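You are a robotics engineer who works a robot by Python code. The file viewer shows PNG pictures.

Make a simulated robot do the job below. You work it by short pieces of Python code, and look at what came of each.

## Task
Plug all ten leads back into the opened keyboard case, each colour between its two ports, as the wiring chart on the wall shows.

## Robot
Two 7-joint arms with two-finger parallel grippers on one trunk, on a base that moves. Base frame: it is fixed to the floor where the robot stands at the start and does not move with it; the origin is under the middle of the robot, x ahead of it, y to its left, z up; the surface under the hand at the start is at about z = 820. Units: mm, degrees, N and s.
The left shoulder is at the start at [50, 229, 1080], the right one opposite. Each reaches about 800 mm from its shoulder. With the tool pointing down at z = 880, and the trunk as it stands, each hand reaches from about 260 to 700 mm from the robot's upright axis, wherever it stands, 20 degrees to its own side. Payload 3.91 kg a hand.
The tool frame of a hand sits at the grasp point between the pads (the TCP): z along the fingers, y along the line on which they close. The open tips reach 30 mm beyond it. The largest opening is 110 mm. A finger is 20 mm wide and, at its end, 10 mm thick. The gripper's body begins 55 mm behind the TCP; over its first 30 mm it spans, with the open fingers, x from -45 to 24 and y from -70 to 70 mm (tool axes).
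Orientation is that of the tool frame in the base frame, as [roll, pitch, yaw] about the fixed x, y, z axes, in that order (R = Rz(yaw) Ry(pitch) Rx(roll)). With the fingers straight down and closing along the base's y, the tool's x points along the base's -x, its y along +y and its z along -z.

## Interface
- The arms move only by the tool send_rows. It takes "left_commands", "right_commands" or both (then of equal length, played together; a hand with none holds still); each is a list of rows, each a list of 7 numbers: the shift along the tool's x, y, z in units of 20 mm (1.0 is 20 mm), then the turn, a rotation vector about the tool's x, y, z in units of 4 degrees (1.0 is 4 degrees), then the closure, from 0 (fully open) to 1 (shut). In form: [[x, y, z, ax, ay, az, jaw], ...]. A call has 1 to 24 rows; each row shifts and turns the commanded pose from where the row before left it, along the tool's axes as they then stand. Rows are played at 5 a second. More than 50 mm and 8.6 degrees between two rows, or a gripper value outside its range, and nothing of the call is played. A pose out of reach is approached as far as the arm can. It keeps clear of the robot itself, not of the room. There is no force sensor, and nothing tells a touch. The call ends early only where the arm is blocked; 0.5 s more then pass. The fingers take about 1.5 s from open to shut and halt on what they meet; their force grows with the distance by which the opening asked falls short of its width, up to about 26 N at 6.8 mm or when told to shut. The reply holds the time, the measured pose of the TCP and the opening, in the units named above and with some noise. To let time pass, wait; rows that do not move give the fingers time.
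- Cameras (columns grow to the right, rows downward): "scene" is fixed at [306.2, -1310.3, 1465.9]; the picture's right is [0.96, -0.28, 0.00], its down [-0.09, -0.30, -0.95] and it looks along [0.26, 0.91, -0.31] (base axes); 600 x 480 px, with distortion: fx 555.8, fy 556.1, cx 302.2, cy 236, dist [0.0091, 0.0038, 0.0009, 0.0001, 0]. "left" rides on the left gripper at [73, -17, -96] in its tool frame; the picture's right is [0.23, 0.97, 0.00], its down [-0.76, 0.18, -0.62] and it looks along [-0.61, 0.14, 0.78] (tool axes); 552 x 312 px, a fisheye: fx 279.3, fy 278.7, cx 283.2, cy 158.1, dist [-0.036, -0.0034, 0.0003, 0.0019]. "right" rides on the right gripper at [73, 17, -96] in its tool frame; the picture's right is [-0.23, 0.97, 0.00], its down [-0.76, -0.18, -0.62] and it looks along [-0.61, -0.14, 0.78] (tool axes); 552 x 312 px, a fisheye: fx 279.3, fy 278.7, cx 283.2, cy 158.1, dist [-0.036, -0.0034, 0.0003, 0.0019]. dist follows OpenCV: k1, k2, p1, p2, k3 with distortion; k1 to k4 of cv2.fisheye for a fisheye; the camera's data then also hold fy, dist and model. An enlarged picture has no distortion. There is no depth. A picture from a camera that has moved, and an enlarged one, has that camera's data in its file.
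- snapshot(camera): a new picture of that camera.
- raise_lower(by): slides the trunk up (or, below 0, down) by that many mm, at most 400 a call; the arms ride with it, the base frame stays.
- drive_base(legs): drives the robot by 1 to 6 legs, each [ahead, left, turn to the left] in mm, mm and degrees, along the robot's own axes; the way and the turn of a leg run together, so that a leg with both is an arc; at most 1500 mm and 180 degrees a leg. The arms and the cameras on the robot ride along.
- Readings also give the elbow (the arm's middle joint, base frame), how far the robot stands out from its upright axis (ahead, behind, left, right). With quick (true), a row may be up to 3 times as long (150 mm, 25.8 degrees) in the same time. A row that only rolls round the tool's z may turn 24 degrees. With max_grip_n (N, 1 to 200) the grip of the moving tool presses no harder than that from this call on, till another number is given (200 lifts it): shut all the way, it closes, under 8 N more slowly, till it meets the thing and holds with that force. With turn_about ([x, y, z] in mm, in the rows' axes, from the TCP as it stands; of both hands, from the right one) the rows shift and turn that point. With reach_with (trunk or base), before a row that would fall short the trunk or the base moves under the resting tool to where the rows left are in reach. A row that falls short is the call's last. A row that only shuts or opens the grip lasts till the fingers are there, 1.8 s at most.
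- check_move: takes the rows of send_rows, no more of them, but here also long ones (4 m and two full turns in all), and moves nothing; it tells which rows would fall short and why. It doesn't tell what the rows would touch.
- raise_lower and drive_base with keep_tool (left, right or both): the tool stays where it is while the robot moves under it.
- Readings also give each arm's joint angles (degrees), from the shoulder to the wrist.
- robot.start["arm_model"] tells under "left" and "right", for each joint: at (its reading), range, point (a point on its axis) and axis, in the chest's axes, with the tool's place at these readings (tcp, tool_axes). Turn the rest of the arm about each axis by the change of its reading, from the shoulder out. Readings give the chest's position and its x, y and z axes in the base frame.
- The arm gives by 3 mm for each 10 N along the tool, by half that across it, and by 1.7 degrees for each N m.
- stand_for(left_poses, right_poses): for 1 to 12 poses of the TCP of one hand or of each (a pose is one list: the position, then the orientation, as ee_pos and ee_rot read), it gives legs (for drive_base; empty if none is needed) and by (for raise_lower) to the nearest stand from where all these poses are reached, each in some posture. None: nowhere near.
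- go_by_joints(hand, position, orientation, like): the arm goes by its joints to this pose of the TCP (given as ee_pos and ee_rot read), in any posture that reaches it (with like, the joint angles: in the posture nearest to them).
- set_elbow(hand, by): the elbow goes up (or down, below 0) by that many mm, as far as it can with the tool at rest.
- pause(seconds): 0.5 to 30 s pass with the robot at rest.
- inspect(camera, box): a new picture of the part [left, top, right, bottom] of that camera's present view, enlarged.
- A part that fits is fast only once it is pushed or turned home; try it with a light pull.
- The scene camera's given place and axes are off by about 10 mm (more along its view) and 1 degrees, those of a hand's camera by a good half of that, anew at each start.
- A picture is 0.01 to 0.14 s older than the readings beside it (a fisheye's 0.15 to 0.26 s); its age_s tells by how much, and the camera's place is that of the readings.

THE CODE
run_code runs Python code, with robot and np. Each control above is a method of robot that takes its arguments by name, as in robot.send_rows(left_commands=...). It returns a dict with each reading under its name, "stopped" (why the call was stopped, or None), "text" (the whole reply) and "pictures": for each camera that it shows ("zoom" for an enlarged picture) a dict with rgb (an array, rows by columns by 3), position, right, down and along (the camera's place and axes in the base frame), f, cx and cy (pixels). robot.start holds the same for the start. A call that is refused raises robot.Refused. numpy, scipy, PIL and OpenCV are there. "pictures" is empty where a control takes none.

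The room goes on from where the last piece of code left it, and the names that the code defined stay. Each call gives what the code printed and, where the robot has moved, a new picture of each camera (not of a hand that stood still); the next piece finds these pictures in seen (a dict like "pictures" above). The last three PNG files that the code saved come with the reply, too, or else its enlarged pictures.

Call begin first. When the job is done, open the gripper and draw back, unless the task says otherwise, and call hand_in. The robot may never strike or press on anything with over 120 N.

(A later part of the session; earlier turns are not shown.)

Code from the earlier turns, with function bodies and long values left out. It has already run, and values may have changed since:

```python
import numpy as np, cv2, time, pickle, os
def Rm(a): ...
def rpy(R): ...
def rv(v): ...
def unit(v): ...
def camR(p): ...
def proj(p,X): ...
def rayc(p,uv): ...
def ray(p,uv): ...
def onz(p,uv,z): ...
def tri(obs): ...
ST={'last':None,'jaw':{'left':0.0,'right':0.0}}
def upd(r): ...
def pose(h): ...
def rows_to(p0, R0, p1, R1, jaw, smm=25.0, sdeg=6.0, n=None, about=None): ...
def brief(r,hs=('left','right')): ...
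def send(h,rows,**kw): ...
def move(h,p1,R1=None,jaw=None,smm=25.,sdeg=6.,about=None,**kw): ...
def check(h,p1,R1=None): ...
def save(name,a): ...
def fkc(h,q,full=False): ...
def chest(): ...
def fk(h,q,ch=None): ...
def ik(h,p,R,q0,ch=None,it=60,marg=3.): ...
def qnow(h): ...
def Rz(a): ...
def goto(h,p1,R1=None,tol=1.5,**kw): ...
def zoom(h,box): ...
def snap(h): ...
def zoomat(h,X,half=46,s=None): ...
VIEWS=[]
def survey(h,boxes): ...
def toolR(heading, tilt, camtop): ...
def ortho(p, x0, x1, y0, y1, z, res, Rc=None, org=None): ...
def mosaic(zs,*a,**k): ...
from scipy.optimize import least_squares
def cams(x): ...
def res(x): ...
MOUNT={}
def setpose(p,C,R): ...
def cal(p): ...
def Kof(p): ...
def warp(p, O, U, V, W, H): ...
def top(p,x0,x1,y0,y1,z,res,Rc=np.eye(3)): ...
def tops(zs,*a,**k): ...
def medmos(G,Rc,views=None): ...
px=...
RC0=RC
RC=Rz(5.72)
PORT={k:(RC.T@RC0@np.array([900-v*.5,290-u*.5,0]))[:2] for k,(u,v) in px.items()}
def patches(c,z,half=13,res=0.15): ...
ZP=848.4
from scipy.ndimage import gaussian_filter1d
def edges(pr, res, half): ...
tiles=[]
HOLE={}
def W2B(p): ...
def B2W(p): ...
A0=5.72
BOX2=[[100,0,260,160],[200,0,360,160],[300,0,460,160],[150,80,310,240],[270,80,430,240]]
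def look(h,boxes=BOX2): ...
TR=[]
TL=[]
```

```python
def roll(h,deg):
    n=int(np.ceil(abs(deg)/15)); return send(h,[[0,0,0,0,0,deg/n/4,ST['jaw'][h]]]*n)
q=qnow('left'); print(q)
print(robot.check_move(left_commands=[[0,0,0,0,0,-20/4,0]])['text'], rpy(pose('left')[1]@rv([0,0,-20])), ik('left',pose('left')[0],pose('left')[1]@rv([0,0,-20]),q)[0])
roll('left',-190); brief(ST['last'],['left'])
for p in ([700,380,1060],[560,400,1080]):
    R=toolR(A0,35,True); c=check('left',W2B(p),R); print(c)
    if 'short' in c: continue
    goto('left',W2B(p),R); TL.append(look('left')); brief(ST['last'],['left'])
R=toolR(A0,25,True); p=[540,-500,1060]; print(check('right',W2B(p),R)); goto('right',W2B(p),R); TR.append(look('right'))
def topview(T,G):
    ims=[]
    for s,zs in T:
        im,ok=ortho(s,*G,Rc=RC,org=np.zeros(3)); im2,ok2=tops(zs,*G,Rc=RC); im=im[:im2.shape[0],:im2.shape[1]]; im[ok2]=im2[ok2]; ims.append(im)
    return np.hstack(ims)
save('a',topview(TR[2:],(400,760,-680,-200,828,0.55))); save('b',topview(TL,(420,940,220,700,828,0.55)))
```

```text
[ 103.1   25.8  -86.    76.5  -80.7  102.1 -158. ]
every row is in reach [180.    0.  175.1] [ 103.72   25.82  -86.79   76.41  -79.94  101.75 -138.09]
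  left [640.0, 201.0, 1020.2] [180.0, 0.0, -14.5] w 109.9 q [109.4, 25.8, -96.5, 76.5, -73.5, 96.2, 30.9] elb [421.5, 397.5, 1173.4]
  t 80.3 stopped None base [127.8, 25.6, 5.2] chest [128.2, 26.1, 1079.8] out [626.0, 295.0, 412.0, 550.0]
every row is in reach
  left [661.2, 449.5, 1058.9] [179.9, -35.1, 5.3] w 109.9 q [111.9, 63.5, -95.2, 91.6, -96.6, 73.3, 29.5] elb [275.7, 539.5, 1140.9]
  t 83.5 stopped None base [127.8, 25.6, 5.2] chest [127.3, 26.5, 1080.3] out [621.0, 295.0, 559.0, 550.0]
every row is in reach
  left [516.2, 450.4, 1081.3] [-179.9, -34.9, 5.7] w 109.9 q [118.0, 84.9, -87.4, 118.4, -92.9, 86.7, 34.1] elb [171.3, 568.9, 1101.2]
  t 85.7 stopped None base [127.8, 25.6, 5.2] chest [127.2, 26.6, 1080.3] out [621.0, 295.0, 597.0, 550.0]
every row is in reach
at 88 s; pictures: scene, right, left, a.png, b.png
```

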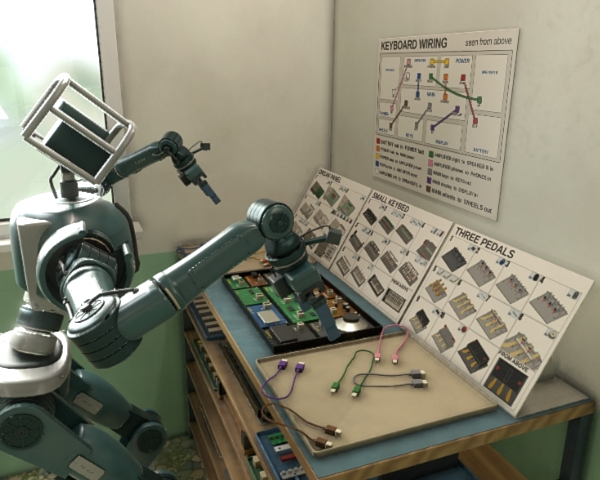

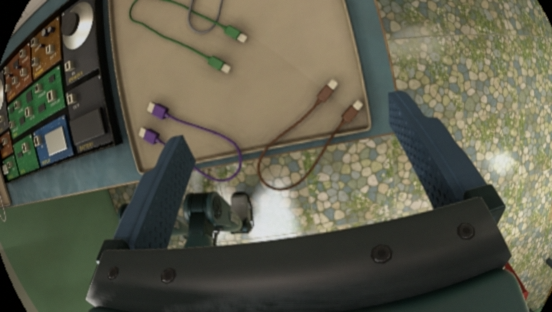

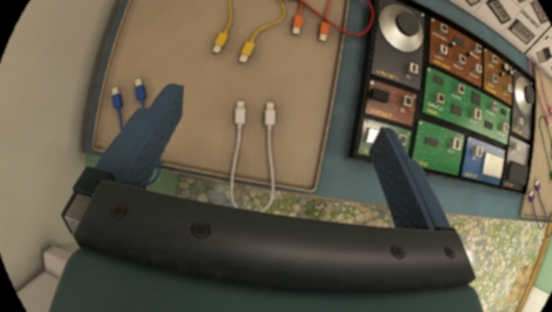

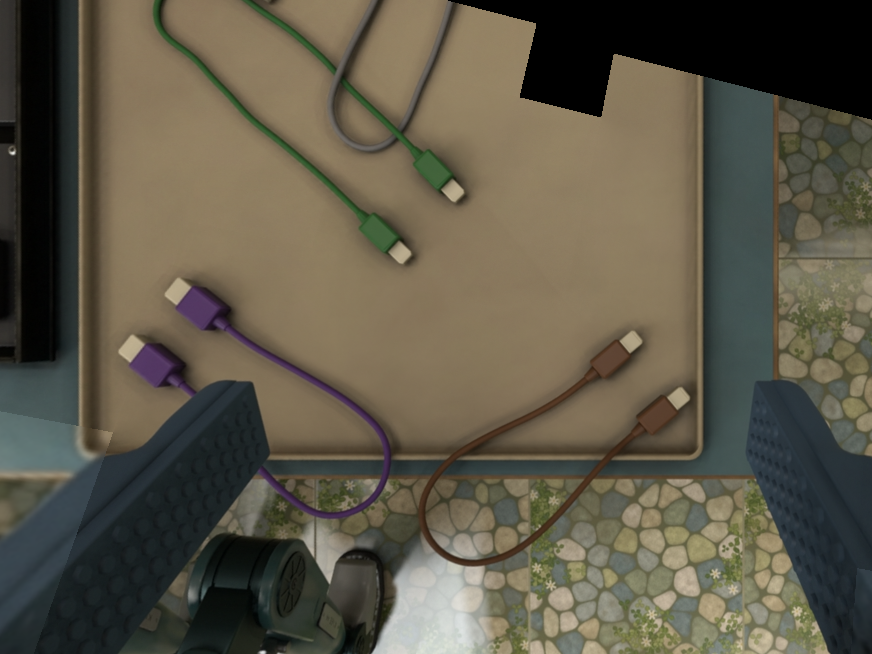

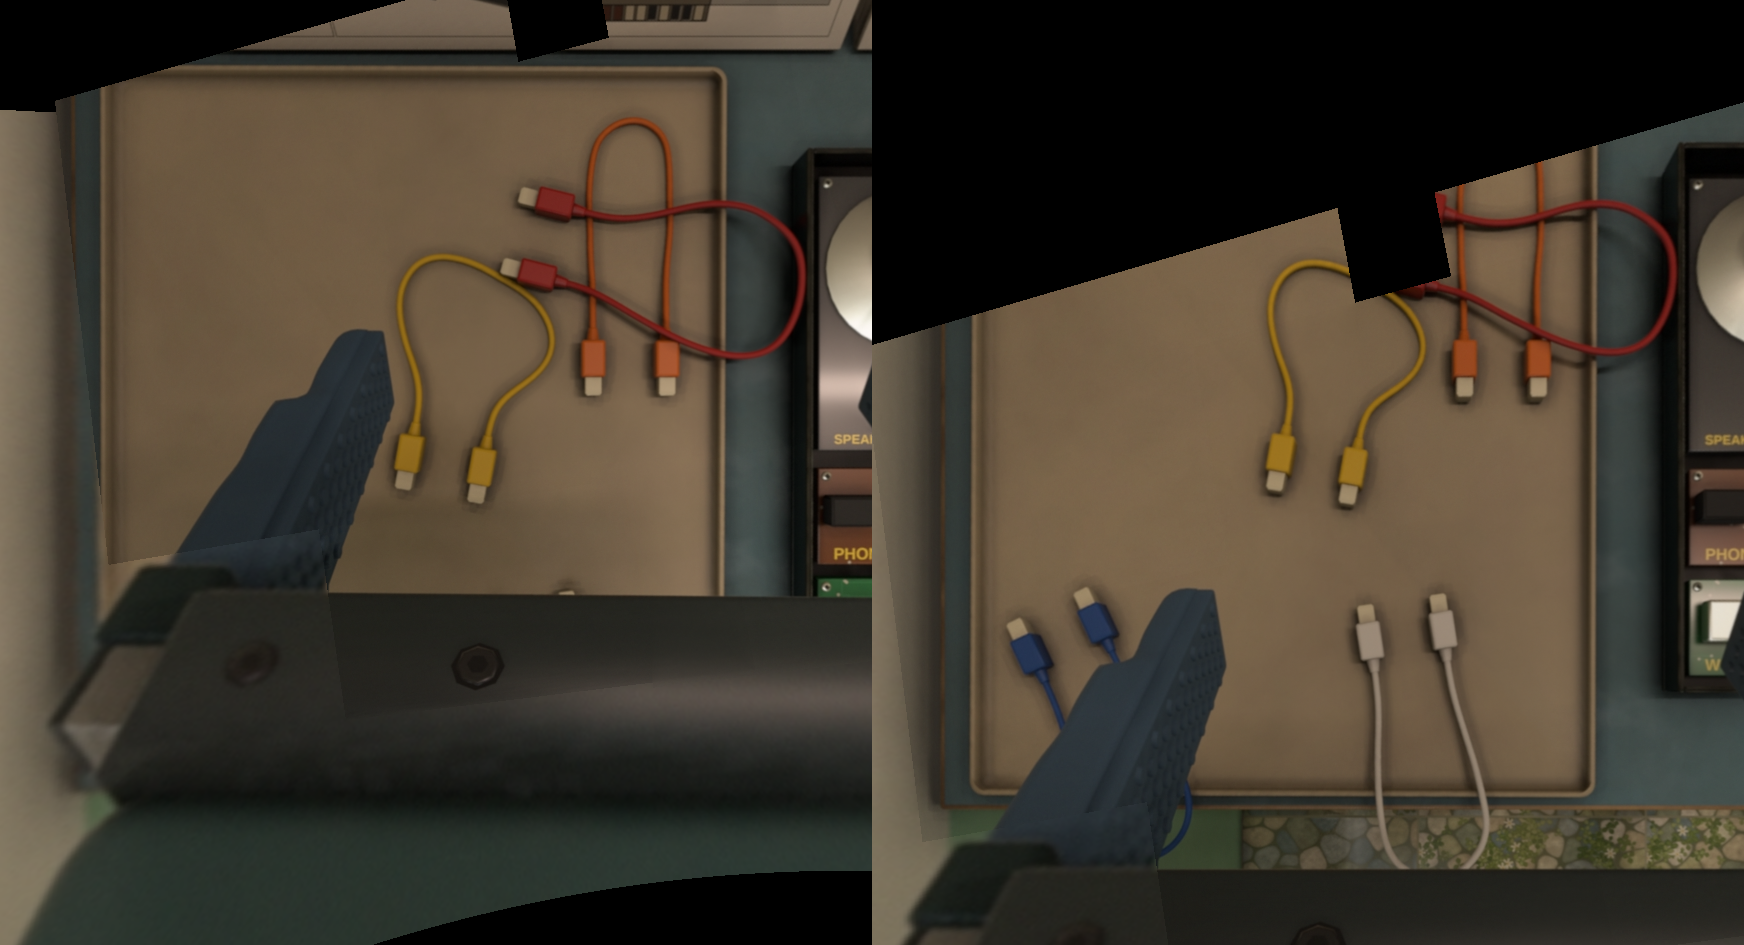

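```python
P,R=pose('right')
sc=snap('scene'); u,v=proj(sc,P+R@[20,0,-90])[0]; z=zoom('scene',[u-90,v-90,u+90,v+90])
im,ok=warp(z,P+R@[-120,0,-260],R@[0.4,0,0],R@[0,0,0.4],700,800); im=np.ascontiguousarray(im)
for a in range(-100,160,20):
    cv2.line(im,(int((a+120)/.4),0),(int((a+120)/.4),800),(255,255,0) if a==0 else (120,120,120),1); cv2.putText(im,str(a),(int((a+120)/.4),12),0,0.4,(255,255,0))
for a in range(-240,60,20):
    cv2.line(im,(0,int((a+260)/.4)),(700,int((a+260)/.4)),(255,255,0) if a==0 else (120,120,120),1); cv2.putText(im,str(a),(0,int((a+260)/.4)),0,0.4,(255,255,0))
save('a',im); save('b',z['rgb']); print(R.T@(sc['position']-P))
```

```text
[-164.11  833.62 -522.5 ]
at 88 s; pictures: a.png, b.png
```

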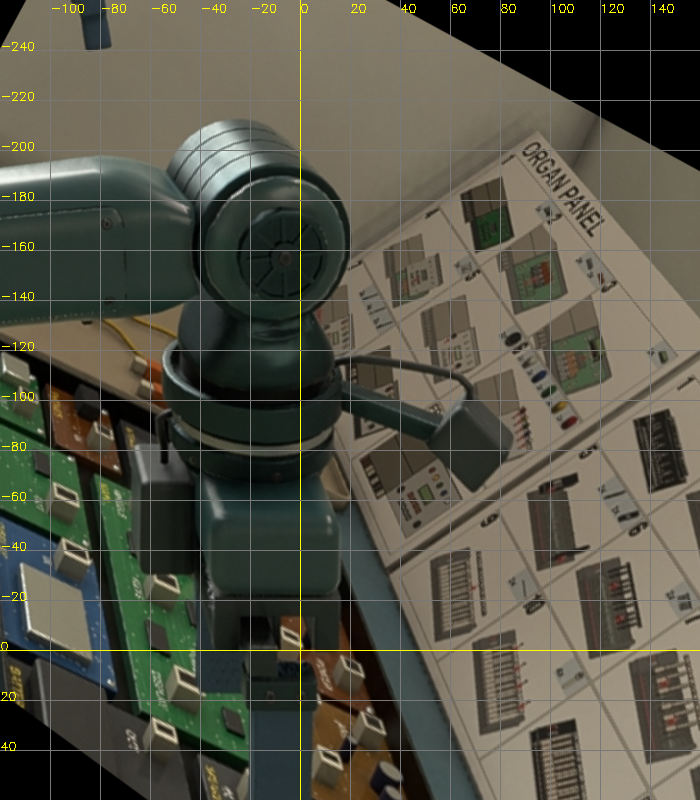

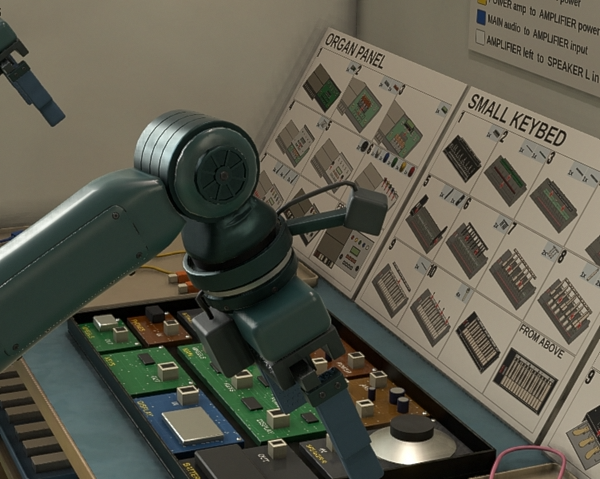

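```python
sc=snap('scene')
zs=[zoom('scene',b) for b in ([220,255,320,335],[265,255,365,335],[255,285,355,365])]
z0=zoom('scene',[215,255,385,365])
man={'wheels':(93,139),'phones':(160,130),'spkL':(223,121),'keys':(156,185),'display':(183,218),'batt':(301,287),'spkR':(379,278),'main_display':(302,248),'main_keys':(254,196),'main_wheels':(211,151),'pow_batt':(418,235),'amp_phones':(359,131),'pow_amp':(436,196)}
def P3(k,z=None): return W2B(np.r_[PORT[k],ZP if z is None else z])
def scam(p,x): return setpose(p,p['position']+x[:3],rv(x[3:])@camR(p))
def fitscene(obs,sig):
    f=lambda x: np.r_[np.concatenate([(proj(scam(p,x),X)[0]-uv)/sig for p,X,uv in obs]),x/np.array([10,10,10,1,1,1])]
    s=least_squares(f,np.zeros(6),loss='soft_l1'); print('scene',s.x,'rms',np.sqrt(np.mean(s.fun[:-6]**2))*sig); return s.x
XS=fitscene([(z0,P3(k),np.array(uv)) for k,uv in man.items()],1.)
def porttpl(p,k,pad=5,ss=4):
    hx,hy,ox,oy=np.round(HOLE[k]); c=P3(k); uvc=proj(p,c)[0]
    def quad(a,b): return proj(p,[c+RC@[sx*a/2,sy*b/2,0] for sx,sy in((1,1),(1,-1),(-1,-1),(-1,1))])
    qo=quad(ox+1.5,oy+1.5); lo=np.floor(qo.min(0)-1).astype(int); hi=np.ceil(qo.max(0)+1).astype(int); sz=hi-lo
    def ras(q):
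        m=np.zeros((sz[1]*ss,sz[0]*ss),np.uint8); cv2.fillConvexPoly(m,np.round(((q-lo+.5)*ss-.5)*16).astype(np.int32),255,shift=4)
        return cv2.resize(m,tuple(int(a) for a in sz),interpolation=cv2.INTER_AREA).astype(np.float32)/255
    T=ras(quad(ox,oy))-ras(quad(hx,hy)); return T,(ras(qo)>0.5).astype(np.float32),lo,uvc
def findport(p,k,S=8):
    T,M,lo,uvc=porttpl(p,k); H,W=p['rgb'].shape[:2]
    if lo[0]-S<0 or lo[1]-S<0 or lo[0]+T.shape[1]+S>W or lo[1]+T.shape[0]+S>H: return None
    g=p['rgb'][lo[1]-S:lo[1]+T.shape[0]+S,lo[0]-S:lo[0]+T.shape[1]+S].astype(np.float32).mean(2)
    c=np.nan_to_num(cv2.matchTemplate(g,T,cv2.TM_CCOEFF_NORMED,mask=M)); j,i=np.unravel_index(np.argmax(c),c.shape)
    if not(0<i<2*S and 0<j<2*S): return None
    du=0.5*(c[j,i-1]-c[j,i+1])/(c[j,i-1]-2*c[j,i]+c[j,i+1]); dv=0.5*(c[j-1,i]-c[j+1,i])/(c[j-1,i]-2*c[j,i]+c[j+1,i])
    return uvc+[i-S+du,j-S+dv],c[j,i]
obs=[]
for z in zs:
    for k in PORT:
        f=findport(scam(z,XS),k)
        if f is not None and f[1]>0.6: obs.append((z,P3(k),f[0]))
print(len(obs)); XS=fitscene(obs,0.5); SOBS=obs
# check with a tray plug seen by the right hand
print(B2W(onz(scam(sc,XS),[[256,362],[315,455],[497,405]],831).T).T)
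```

```text
scene [ 7.81 26.05 -0.63  0.93 -0.67 -0.37] rms 0.5949122965969896
19
scene [ 7.78 26.88  1.55  0.77 -0.79 -0.31] rms 0.11950501347926872
[[ 510.12 -250.32  831.  ]
 [ 510.31 -581.31  831.  ]
 [ 901.2  -577.4   831.  ]]
at 88 s; pictures: 305_zoom.png, 306_zoom.png, 307_zoom.png
```

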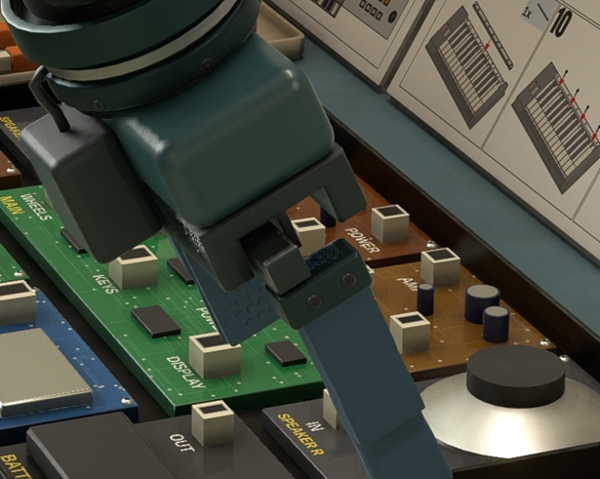

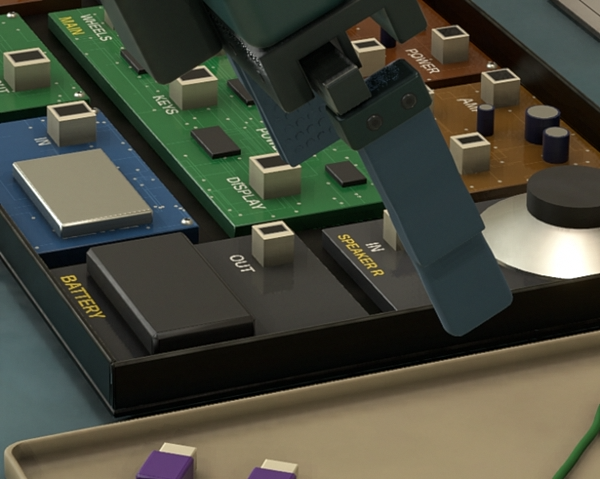

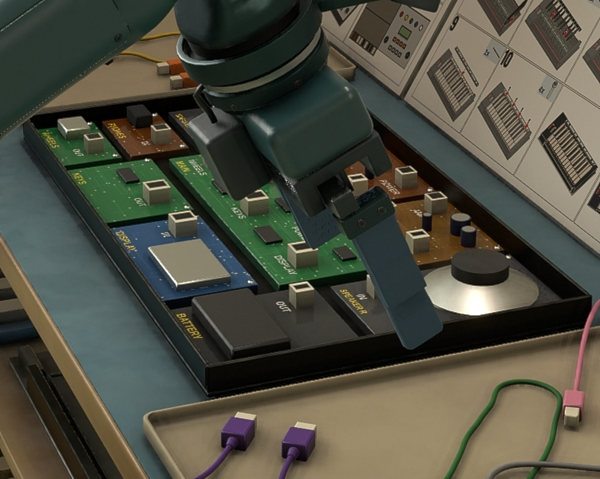

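```python
def zooms(h,pts,half=46):
    s=cal(snap(h)); out=[]
    for X in pts:
        u,v=proj(s,X)[0]; u=np.clip(u,half,552-half); v=np.clip(v,half,312-half)
        out.append(cal(zoom(h,[u-half,v-half,u+half,v+half])))
    return s,out
pts=[W2B([590,-311,830]),W2B([629,-412,830]),W2B([562,-537,830])]
PV=[]
for p,R in (([570,-400,930],toolR(A0,40,True)),([480,-400,930],toolR(A0,0,False))):
    if len(PV)==1: roll('right',150)
    c=check('right',W2B(p),R); print(c)
    if 'short' in c: break
    goto('right',W2B(p),R); upd(robot.pause(seconds=0.5)); PV.append(zooms('right',pts)); brief(ST['last'],['right'])
save('a',np.vstack([np.hstack([z['rgb'] for z in zs]) for s,zs in PV]))
```

```text
every row is in reach
  right [606.7, -340.6, 930.6] [179.8, -39.9, 5.9] w 110.2 q [128.7, 94.3, -128.1, 123.0, -113.6, 57.7, 34.9] elb [230.2, -506.5, 1065.2]
  t 90.7 stopped None base [127.8, 25.6, 5.2] chest [127.8, 24.9, 1080.8] out [472.0, 295.0, 597.0, 601.0]
right hand would fall short: row 1, 2, 3, 4, 5, 6, 7, 8, 9, 10, 11, 12 (row 1: joint 3, 7 at its end (1 is at the shoulder); short by 3.0 mm and 3.0 degrees; another posture of the arm reaches the last pose; with reach_with the robot looks for a place from which the rows are in reach)
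at 93 s; pictures: scene, right, a.png
```

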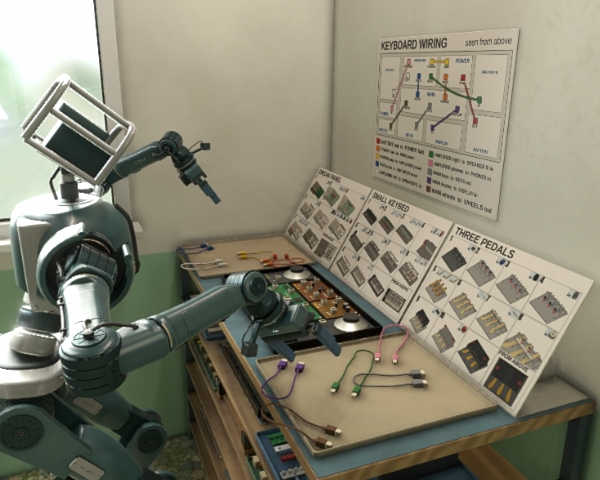

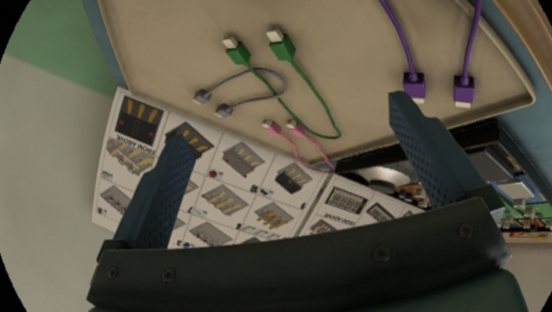

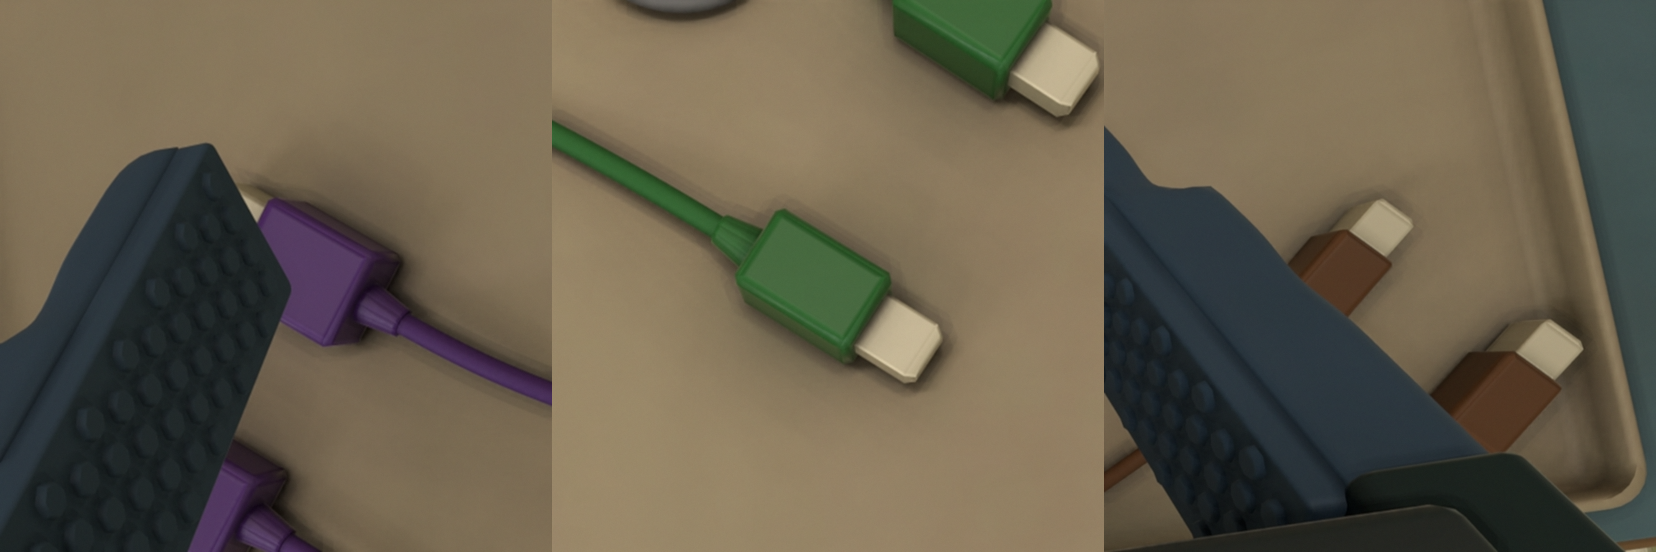

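```python
brief(ST['last'],['right']); print(ST['last']['text'].split('\n')[11:14])
upd(robot.pause(seconds=0.5))
PV.append(zooms('right',[W2B([590,-311,830]),W2B([629,-412,830]),W2B([663,-443,830])]))
save('a',np.hstack([z['rgb'] for z in PV[1][1]]))
P,R=pose('right'); goto('right',P+[0,0,50]); roll('right',-135)
goto('right',W2B([560,-440,960]),toolR(A0,40,True)); goto('right',W2B([560,-440,960]),toolR(A0,40,True)); brief(ST['last'],['right'])
```

```text
right [606.0, -343.4, 930.0] [-151.6, 29.6, -126.6] w 110.2 q [145.5, 96.6, -141.9, 123.1, -113.2, 61.0, 172.7] elb [228.5, -507.4, 1043.0]
  t 93.4 stopped None base [127.8, 25.6, 5.2] chest [127.5, 25.2, 1074.6] out [500.0, 295.0, 597.0, 602.0]
['right hand out of reach, approached as far as the arm can: row 10 (row 10: joint 3, 7 at its end (1 is at the shoulder); short by 1.0 mm and 10.0 degrees)', "right joints allow a turn about the tool's z of: [0.0, -340.0]", 'trunk travel left (down, up): [-299.0, 204.0]']
  right [601.1, -381.3, 959.1] [179.7, -40.3, 6.2] w 110.2 q [131.2, 99.5, -121.0, 119.3, -105.7, 64.1, 22.6] elb [206.8, -505.0, 1046.2]
  t 98.4 stopped None base [127.8, 25.6, 5.2] chest [127.5, 25.2, 1075.1] out [462.0, 295.0, 597.0, 598.0]
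at 98 s; pictures: scene, right, a.png
```

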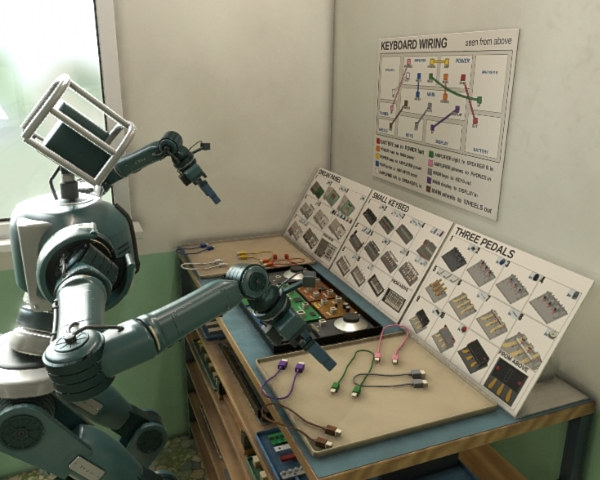

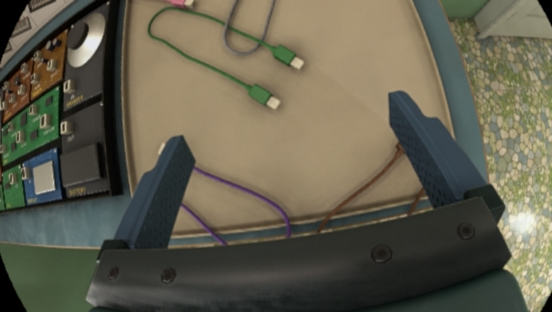

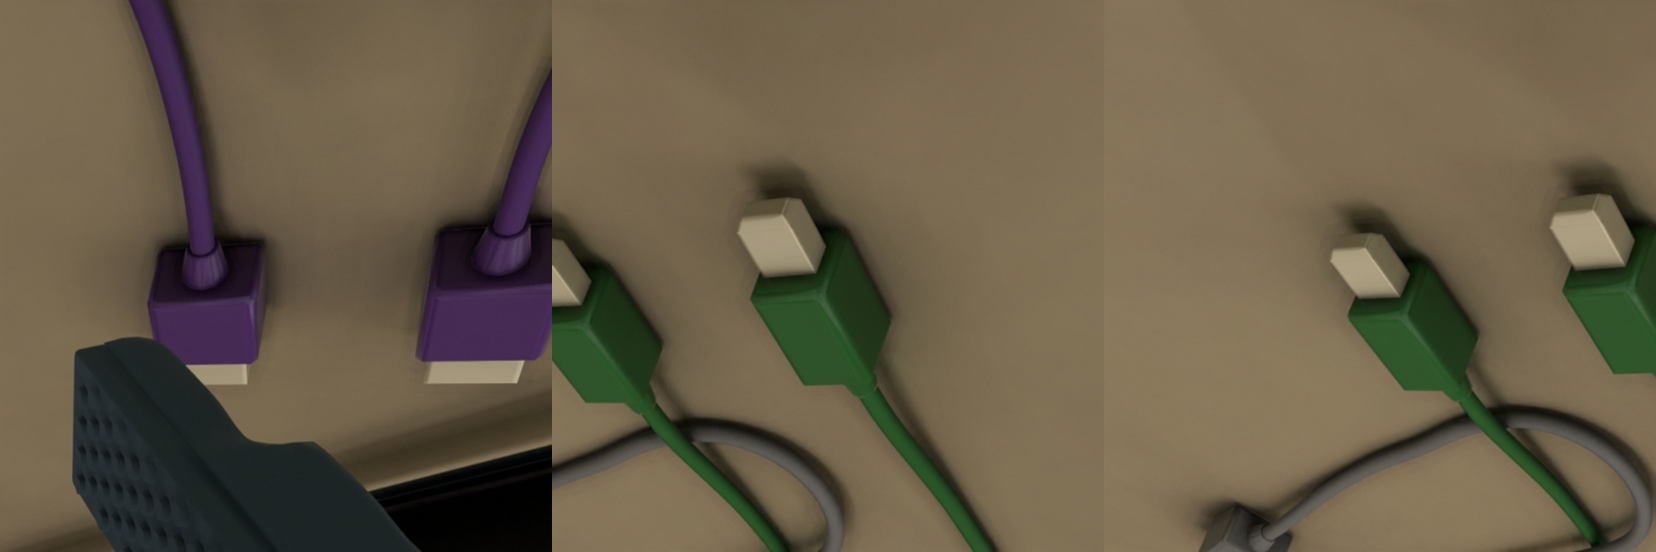

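```python
lib=r'''
from scipy.ndimage import map_coordinates
from scipy.optimize import least_squares
DIM={'sq':dict(L=20.,w=13.,h=13.,tl=11.,tw=10.,th=10.),'nar':dict(L=20.,w=13.,h=13.,tl=11.,tw=10.,th=6.),'big':dict(L=20.,w=17.,h=13.,tl=11.,tw=14.,th=10.)}
TYPE=dict(red='nar',green='nar',white='nar',grey='big',purple='big',orange='sq',yellow='sq',blue='sq',pink='sq',brown='sq')
_S=np.array([[1,0,0],[0,1,0],[0,0,1],[.707,.707,0],[.707,0,.707],[0,.707,.707],[.577,.577,.577]])
_SG=np.array([[a,b,c] for a in(1,-1) for b in(1,-1) for c in(1,-1)],float)
def parts(d):
    r=1.0; hb=np.array([d['w']/2-r,d['h']/2-r,d['L']/2-r])
    body=(_SG[:,None]*(hb+r*_S)[None]).reshape(-1,3)+[0,0,-d['L']/2]
    s=_SG[::2,:2]; t=np.array([d['tw'],d['th']])/2
    tip=np.vstack([np.c_[s*t,np.zeros(4)],np.c_[s*t,np.full(4,d['tl']-2.0)],np.c_[s*(t-1.0),np.full(4,d['tl'])]])
    a=np.linspace(0,2*np.pi,12,endpoint=False); c=np.c_[np.cos(a),np.sin(a)]
    boot=np.vstack([np.c_[c*3.4,np.full(12,-d['L'])],np.c_[c*2.3,np.full(12,-d['L']-7)]])
    boxes=[(np.array([0,0,-d['L']/2]),np.array([d['w'],d['h'],d['L']])/2),(np.array([0,0,d['tl']/2]),np.r_[t,d['tl']/2]),(np.array([0,0,-d['L']-11]),np.array([3.,3,11]))]
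    return [body,tip,boot],boxes
def hitbox(C,X,c,hf,eps=0.3):
    D=X-C; D=np.where(np.abs(D)<1e-9,1e-9,D); t1=(c-hf-C)/D; t2=(c+hf-C)/D
    tn=np.minimum(t1,t2).max(1); tf=np.maximum(t1,t2).min(1)
    return (tn<tf)&(tf>0)&(tn<1-eps/np.linalg.norm(D,axis=1))
def fingerboxes(w):
    out=[]
    for s in(1,-1):
        out+=[(np.array([0,s*(w/2+5),15.]),np.array([10.6,5.4,15.6])),(np.array([0,s*(w/2+8),-22.]),np.array([11.5,8.4,28.]))]
    return out+[(np.array([0,0,-75.]),np.array([24.,70,20]))]
def toolpose(p):
    # tool pose that goes with a calibrated hand picture
    t,M=MOUNT[p['hand']]; R=camR(p)@M.T; return p['position']-R@t,R
def samples(p,o,R,d,step=1.0,useboot=True):
    V,boxes=parts(d); C=R.T@(p['position']-o); out=[]
    for k,v in enumerate(V if useboot else V[:2]):
        uv=proj(p,v@R.T+o); idx=cv2.convexHull(uv.astype(np.float32),returnPoints=False).ravel(); cen=uv.mean(0)
        i0=idx; i1=np.roll(idx,-1); Ls=np.linalg.norm(v[i1]-v[i0],axis=1)
        for a,b,l in zip(i0,i1,Ls):
            e=uv[b]-uv[a]; le=np.linalg.norm(e)
            if l<1.8 or le<3: continue
            n=np.array([e[1],-e[0]])/le
            if n@(uv[a]-cen)<0: n=-n
            m=max(1,int(min(l/step,le/2))); t=(np.arange(m)+.5)/m
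            out.append(np.c_[np.full(m,k),np.full(m,a),np.full(m,b),t,np.tile(n,(m,1))])
    S=np.vstack(out); X=spts(S,V); vis=np.ones(len(S),bool)
    for k,(c,hf) in enumerate(boxes):
        vis&=~(hitbox(C,X,c,hf-(0.25 if k==0 else -0.2))&(S[:,0]!=k))
    Xw=X@R.T+o
    for (P,Rt,w) in p.get('occ',[]):
        for c,hf in fingerboxes(w): vis&=~hitbox(Rt.T@(p['position']-P),(Xw-P)@Rt,c,hf,eps=-0.3)
    uv=proj(p,Xw); H,W=p['rgb'].shape[:2]; vis&=(uv[:,0]>3)&(uv[:,0]<W-4)&(uv[:,1]>3)&(uv[:,1]<H-4)
    return S[vis]
def spts(S,V):
    off=np.cumsum([0]+[len(v) for v in V]); A=np.vstack(V); k=S[:,0].astype(int)
    return A[off[k]+S[:,1].astype(int)]*(1-S[:,3:4])+A[off[k]+S[:,2].astype(int)]*S[:,3:4]
def grads(p,sig=1.2):
    key='g%.1f'%sig
    if key not in p:
        f=np.sqrt(p['rgb'].astype(np.float32)+8)*16; g=f.mean(2,keepdims=True); f=0.6*g+2.0*(f-g)
        f=cv2.GaussianBlur(f,(0,0),sig)
        p[key]=np.concatenate([cv2.Sobel(f,cv2.CV_32F,1,0,ksize=3),cv2.Sobel(f,cv2.CV_32F,0,1,ksize=3)],2)*(sig/8)
    return p[key]
def gsample(p,uv,n,sig):
    G=grads(p,sig); sh=uv.shape[:-1]; m=uv.reshape(-1,2).astype(np.float32); N=len(m); W=1000; pad=(-N)%W
    m=np.vstack([m,np.zeros((pad,2),np.float32)]).reshape(-1,W,2)
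    gx=cv2.remap(np.ascontiguousarray(G[...,:3]),m,None,cv2.INTER_LINEAR).reshape(-1,3)[:N].reshape(sh+(3,)); gy=cv2.remap(np.ascontiguousarray(G[...,3:]),m,None,cv2.INTER_LINEAR).reshape(-1,3)[:N].reshape(sh+(3,))
    gn=np.linalg.norm(gx*n[...,:1]+gy*n[...,1:],axis=-1); gt=np.linalg.norm(gx*n[...,1:]-gy*n[...,:1],axis=-1)
    return np.maximum(gn-gt,0)
def mmpx(p,o): return p['f']/((o-p['position'])@camR(p)[:,2])
def fitplug(views,model,x0,prior,ranges=(2.0,1.2,0.7,0.45,0.45),cols=None):
    # model(x,i)->(o,R,d) for view i
    x=np.array(x0,float); x0=x.copy(); prior=np.array(prior,float)
    for rg in ranges:
        data=[]
        for i,p in enumerate(views):
            o,R,d=model(x,i); S=samples(p,o,R,d)
            if len(S)<3: continue
            s=mmpx(p,o); uv=proj(p,spts(S,parts(d)[0])@R.T+o); n=S[:,4:6]; Rp=max(2.0,rg*s); ts=np.arange(-np.ceil(Rp*2)/2,Rp+.5,0.5)
            g=gsample(p,uv[:,None]+n[:,None]*ts[None,:,None],np.broadcast_to(n[:,None],(len(S),len(ts),2)),1.2)
            pk=np.zeros_like(g); pk[:,1:-1]=np.where((g[:,1:-1]>=g[:,:-2])&(g[:,1:-1]>g[:,2:]),g[:,1:-1],0)
            j=np.argmax(pk*np.exp(-0.5*(ts/(0.7*Rp))**2),1); gm=pk[np.arange(len(S)),j]
            w=np.clip((gm-0.8)/4,0,1)*np.where(S[:,0]==2,0.5,1)
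            data.append((i,p,S,uv+n*ts[j][:,None],w,s))
        def f(x):
            out=[]
            for i,p,S,tg,w,s in data:
                o,R,d=model(x,i); uv=proj(p,spts(S,parts(d)[0])@R.T+o)
                out.append(((uv-tg)*S[:,4:6]).sum(1)/max(0.15*s*max(1,rg/0.7),0.5)*w)
            e=np.concatenate(out); e=np.sign(e)*np.sqrt(np.log1p(e*e))
            return np.r_[e*0.6,(x-x0)/prior]
        sol=least_squares(f,x,x_scale=np.minimum(prior,1.),max_nfev=8,diff_step=None); x=sol.x
    q=[]
    for i,p,S,tg,w,s in data:
        o,R,d=model(x,i); e=((proj(p,spts(S,parts(d)[0])@R.T+o)-tg)*S[:,4:6]).sum(1)
        q.append((len(S),round(float(np.mean((np.abs(e)<max(0.25*s,0.8))&(w>0.15))),2)))
    sd=np.sqrt(np.diag(np.linalg.inv(sol.jac.T@sol.jac)))
    return x,q,sd
def overlay(p,plugs,size=300,half=26,extra=None):
    o,R,d=plugs[0]; c=proj(p,o+R@[0,0,-6])[0]; s=size/(2*half*mmpx(p,o)); M=np.array([[s,0,size/2-s*c[0]],[0,s,size/2-s*c[1]]])
    im=cv2.warpAffine(np.ascontiguousarray(p['rgb']),M,(size,size),flags=cv2.INTER_CUBIC); im=(255*(im/255.)**0.75).astype(np.uint8)
    for o,R,d in plugs:
        S=samples(p,o,R,d); uv=proj(p,spts(S,parts(d)[0])@R.T+o)@M[:,:2].T+M[:,2]
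        for u,v in uv: cv2.circle(im,(int(u*4),int(v*4)),4,(0,255,255),-1,cv2.LINE_AA,2)
    if extra is not None:
        for u,v in proj(p,extra)@M[:,:2].T+M[:,2]: cv2.circle(im,(int(u*4),int(v*4)),6,(255,0,255),-1,cv2.LINE_AA,2)
    return im
def lyingR(head):
    # plug frame of a lying plug that points to 'head' (case axes): x wide (left), y up, z to the tip
    return RC@Rz(head)@np.array([[0,0,1],[1,0,0],[0,1,0.]])
def coarse(views,o,R,d,deltas,sig=None):
    # score rigid changes (list of (o,R)) with the samples of the first guess
    sc=np.zeros(len(deltas)); O=np.array([a for a,b in deltas]); RR=np.array([b for a,b in deltas])
    for p in views:
        S=samples(p,o,R,d,step=1.5)
        if len(S)<3: continue
        X=spts(S,parts(d)[0]); Xw=np.einsum('kij,nj->kni',RR,X)+O[:,None]
        uv=proj(p,Xw.reshape(-1,3)).reshape(len(O),-1,2); sg=round(max(1.2,0.4*mmpx(p,o)),1)
        g=gsample(p,uv,np.broadcast_to(S[None,:,4:6],uv.shape),sg); sc+=np.sqrt(np.minimum(g,8)).sum(1)
    return sc
'''
open('/workdir/lib6.py','w').write(lib); exec(lib)
def occ(p,w=110):
    P,R=toolpose(p); p['occ']=[(P,R,w)]; return p
gv=[occ(PV[0][1][1]),occ(PV[1][1][1])]
a=tri([(gv[0],[865-552,335]),(gv[1],[800-552,268])]); print(B2W(a[0]),a[1])
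a2=tri([(gv[0],[762-552,248]),(gv[1],[862-552,385])]); print(B2W(a2[0]),a2[1])
o=B2W(a[0]); ax=B2W(a[0]-a2[0]); hd=np.degrees(np.arctan2(ax[1],ax[0])); print(hd)
def model(x,i):
    d=dict(L=x[6],w=x[7],h=x[8],tl=x[9],tw=x[10],th=x[11]); return W2B(x[:3])+(x[12:15] if i==1 else 0),lyingR(x[3])@rv([x[4],0,x[5]]),d
x,q,sd=fitplug(gv,model,[o[0],o[1],830,hd,0,0,20,13,13,11,10,6,0,0,0],[3,3,3,5,2,2,2,2,2,2,1,1,1,1,1],ranges=(3,2,2,1.2,.7,.45,.45)); print(x,q,sd)
save('a',np.hstack([overlay(p,[model(x,i)],450) for i,p in enumerate(gv)]))
```

```text
[ 621.26 -417.69  833.31] [0.38, 0.38]
[ 635.57 -403.31  836.03] [1.88, 1.88]
-134.86125843541444
[ 623.51 -418.36  830.72 -133.98   -1.17   -0.36   19.37   12.37   12.81   10.05    8.59    4.84    0.37   -0.33    0.01] [(115, 0.95), (105, 0.91)] [0.35 0.06 1.34 0.25 0.42 0.76 0.16 0.14 0.2  0.13 0.13 0.18 0.85 0.24 0.81]
at 98 s; pictures: a.png
```

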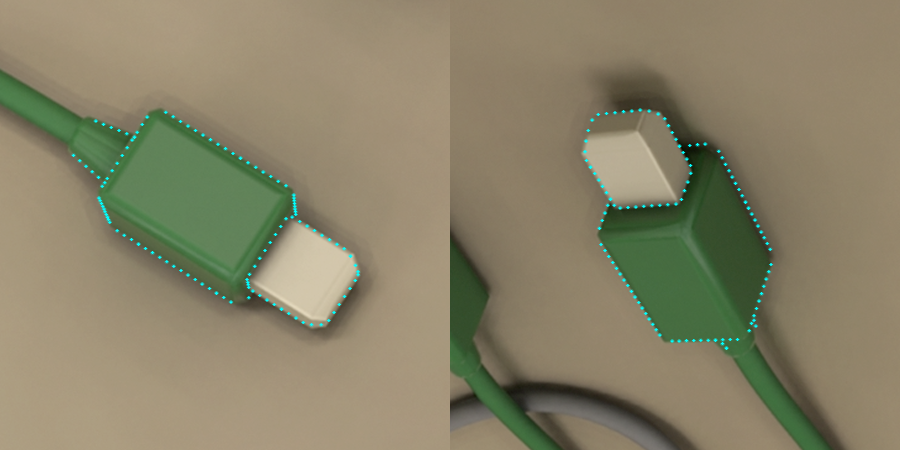

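```python
DIM={'sq':dict(L=19.6,w=12.5,h=12.7,tl=10.1,tw=8.7,th=8.7),'nar':dict(L=19.6,w=12.5,h=12.7,tl=10.1,tw=8.7,th=4.8),'big':dict(L=19.6,w=16.5,h=12.7,tl=10.1,tw=12.7,th=8.7)}
ZL=830.5
def r1(u,v): return (960-v*.55,-200-u*.55)
def r3(u,v): return (760-v*.55,-200-u*.55)
def l1(u,v): return (940-v*.55,700-u*.55)
LY={('pink',0):r1(293,283)+(-125,),('pink',1):r1(252,345)+(-127,),('grey',0):r1(419,243)+(-15,),('grey',1):r1(481,276)+(-16,),('green',0):r1(447,547)+(-137,),('green',1):r1(394,611)+(-134,),
('purple',0):r1(192,666)+(52,),('purple',1):r1(146,722)+(52,),('brown',0):r3(622,349)+(-51,),('brown',1):r3(670,406)+(-53,),
('red',0):l1(537,199)+(80,),('red',1):l1(520,269)+(80,),('orange',0):l1(593,377)+(180,),('orange',1):l1(667,377)+(180,),('yellow',0):l1(406,472)+(171,),('yellow',1):l1(479,485)+(171,),
('white',0):l1(495,622)+(8,),('white',1):l1(568,612)+(8,),('blue',0):l1(151,638)+(25,),('blue',1):l1(217,607)+(25,)}
def bestzoom(zs,X):
    b=None
    for z in zs:
        if (X-z['position'])@camR(z)[:,2]<10: continue
        uv=proj(z,X)[0]; mg=min(uv.min(),552-uv.max())
        if mg>25 and (b is None or mg>b[0]): b=(mg,z)
    return b and b[1]
def fitlying(views,col,x,y,hd,z=None,rng=4,dh=6,zs=1.0,free=1.5):
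    d=DIM[TYPE[col]]; z=ZL if z is None else z
    ds=[(W2B([x+a,y+b,z]),lyingR(hd+c)) for a in np.arange(-rng,rng+.1,0.8) for b in np.arange(-rng,rng+.1,0.8) for c in np.arange(-dh,dh+.1,3)]
    offs=[]
    for p in views:
        sc=coarse([p],W2B([x,y,z]),lyingR(hd),d,ds); offs.append((sc.max(),ds[int(np.argmax(sc))]))
    o,R=max(offs,key=lambda a:a[0])[1]; w=B2W(o); a=B2W(R[:,2]); hd=np.degrees(np.arctan2(a[1],a[0]))
    def model(x,i): return W2B(x[:3])+x[6+3*i:9+3*i],lyingR(x[3])@rv([x[4],0,x[5]]),d
    x,q,sd=fitplug(views,model,np.r_[w,hd,0,0,np.zeros(3*len(views))],np.r_[3,3,zs,5,free,free,np.full(3*len(views),0.7)])
    return x[:6],q,[overlay(p,[model(x,i)],200) for i,p in enumerate(views)]
t=time.time(); tiles=[]; LF={}
for (c,i),(x,y,hd) in LY.items():
    X=W2B([x,y,ZL]); vs=[bestzoom(zs,X) for s,zs in (TR+PV if y<0 else TL)]; vs=[occ(v) for v in vs if v is not None]
    vs=[v for v in vs if len(samples(v,X,lyingR(hd),DIM[TYPE[c]]))>50]
    if not vs: print(c,i,'no view'); continue
    xx,q,ims=fitlying(vs,c,x,y,hd,zs=3); LF[c,i]=xx; print(c,i,xx,q); tiles.append(ims[0])
while len(tiles)%7: tiles.append(tiles[0]*0)
save('a',np.vstack([np.hstack(tiles[i:i+7]) for i in range(0,len(tiles),7)])); print(time.time()-t)
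```

```text
pink 0 [ 802.34 -363.44  828.22 -123.83    0.76    1.14] [(107, 0.77), (99, 0.81)]
pink 1 [ 768.63 -341.46  829.61 -123.82    0.22    1.23] [(105, 0.66), (99, 0.75), (113, 0.61)]
grey 0 [ 826.09 -429.53  829.9   -18.61    0.93    1.61] [(106, 0.8)]
grey 1 [ 808.82 -463.76  827.07  -18.25   -0.32   -1.11] [(106, 0.82), (104, 0.65)]
green 0 [ 658.1  -446.76  829.68 -136.09   -0.51   -0.08] [(96, 0.86), (90, 0.82), (101, 0.85), (73, 0.93), (107, 0.86)]
green 1 [ 624.12 -417.8   829.46 -134.03   -1.09   -0.88] [(93, 0.88), (91, 0.7), (100, 0.83), (115, 0.95), (105, 0.9)]
purple 0 [ 596.32 -306.14  830.45   51.1    -1.18   -0.58] [(105, 0.82), (97, 0.87), (71, 0.99), (78, 0.83)]
purple 1 [ 565.78 -280.29  829.82   50.6    -1.87    0.76] [(107, 0.82), (95, 0.81), (87, 0.86)]
brown 0 [ 569.11 -542.86  828.24  -50.29    0.32   -0.62] [(94, 0.95)]
brown 1 [ 538.39 -568.8   830.01  -49.98   -1.33   -0.17] [(97, 0.84), (62, 0.77)]
red 0 [829.14 404.53 830.44  75.6   -0.09   0.43] [(94, 0.76)]
red 1 [790.94 414.14 829.79  74.94  -0.1   -0.65] [(89, 0.71)]
orange 0 [731.11 374.19 828.22 180.02  -0.23   1.15] [(92, 0.74), (105, 0.77)]
orange 1 [732.57 333.18 825.48 180.07   1.29   5.5 ] [(94, 0.78), (103, 0.59)]
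yellow 0 [680.97 477.16 825.91 169.51  -0.63  -2.82] [(91, 0.75), (89, 0.74)]
yellow 1 [673.31 437.32 827.18 169.19  -0.83  -0.91] [(88, 0.9), (100, 0.83)]
white 0 [597.07 427.45 830.53   8.28  -1.25  -0.49] [(88, 0.9)]
white 1 [602.92 387.86 830.     8.86  -1.41  -1.54] [(87, 0.87)]
blue 0 [589.36 616.17 828.15  24.58  -0.88   1.03] [(95, 0.87)]
blue 1 [605.94 579.1  829.56  24.8   -0.68   0.56] [(77, 0.84)]
33.64762091636658
at 98 s; pictures: a.png
```

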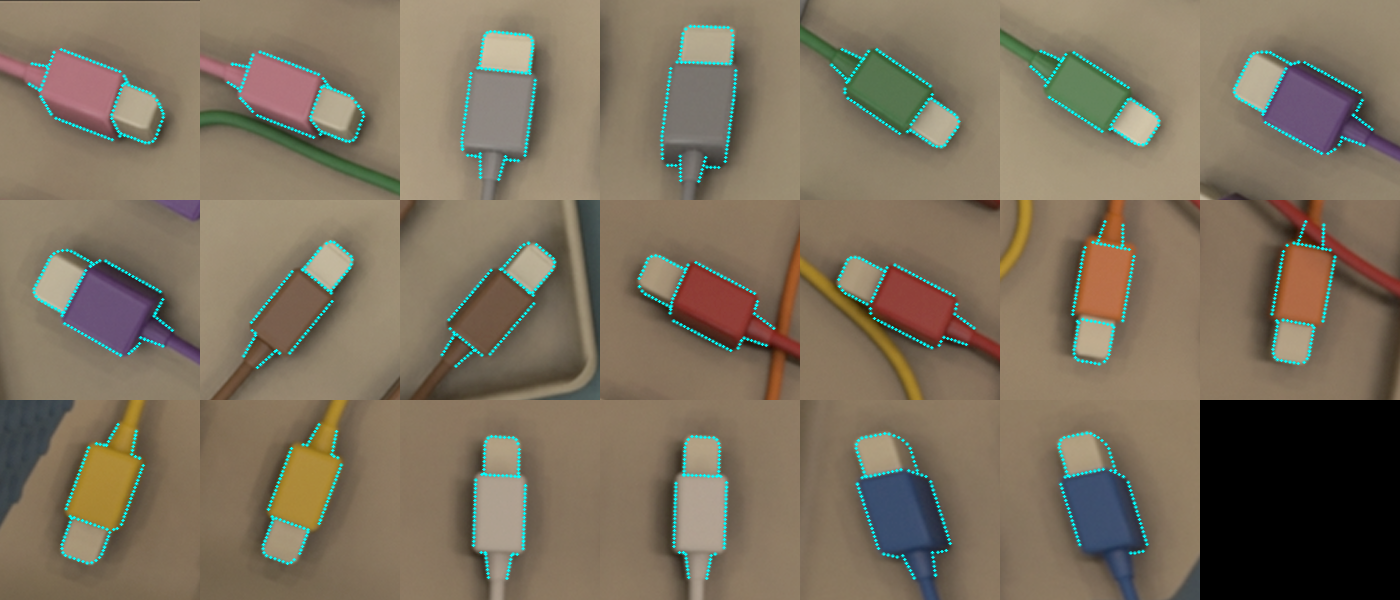

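```python
ZL=829.6
def jawof(w): return float(np.clip(1-w/110.,0,1))
def grip(h,w,**kw):
    r=send(h,[[0,0,0,0,0,0,jawof(w)]],**kw); return r[h+'_grip_width']
def fingerov(h,w):
    s=cal(snap(h)); P,R=toolpose(s); u,v=proj(s,P+R@[0,0,15])[0]; z=cal(zoom(h,[u-70,v-70,u+70,v+70]))
    im=(255*(z['rgb']/255.)**0.6).astype(np.uint8); im=np.ascontiguousarray(im)
    for sg in(1,-1):
        for y in (w/2,w/2+10):
            q=proj(z,[P+R@[a,sg*y,b] for a,b in((10,0),(10,30),(-10,30),(-10,0))])
            cv2.polylines(im,[np.round(q*8).astype(np.int32)],False,(255,255,0) if y==w/2 else (255,0,255),1,cv2.LINE_AA,3)
    return im
ims=[]
for h in('left','right'):
    w=grip(h,30); upd(robot.pause(seconds=0.5)); w=ST['last'][h+'_grip_width']; print(h,w); ims.append(fingerov(h,w))
save('a',np.hstack(ims))
```

```text
left 30.6
right 29.6
at 102 s; pictures: scene, right, left, a.png
```

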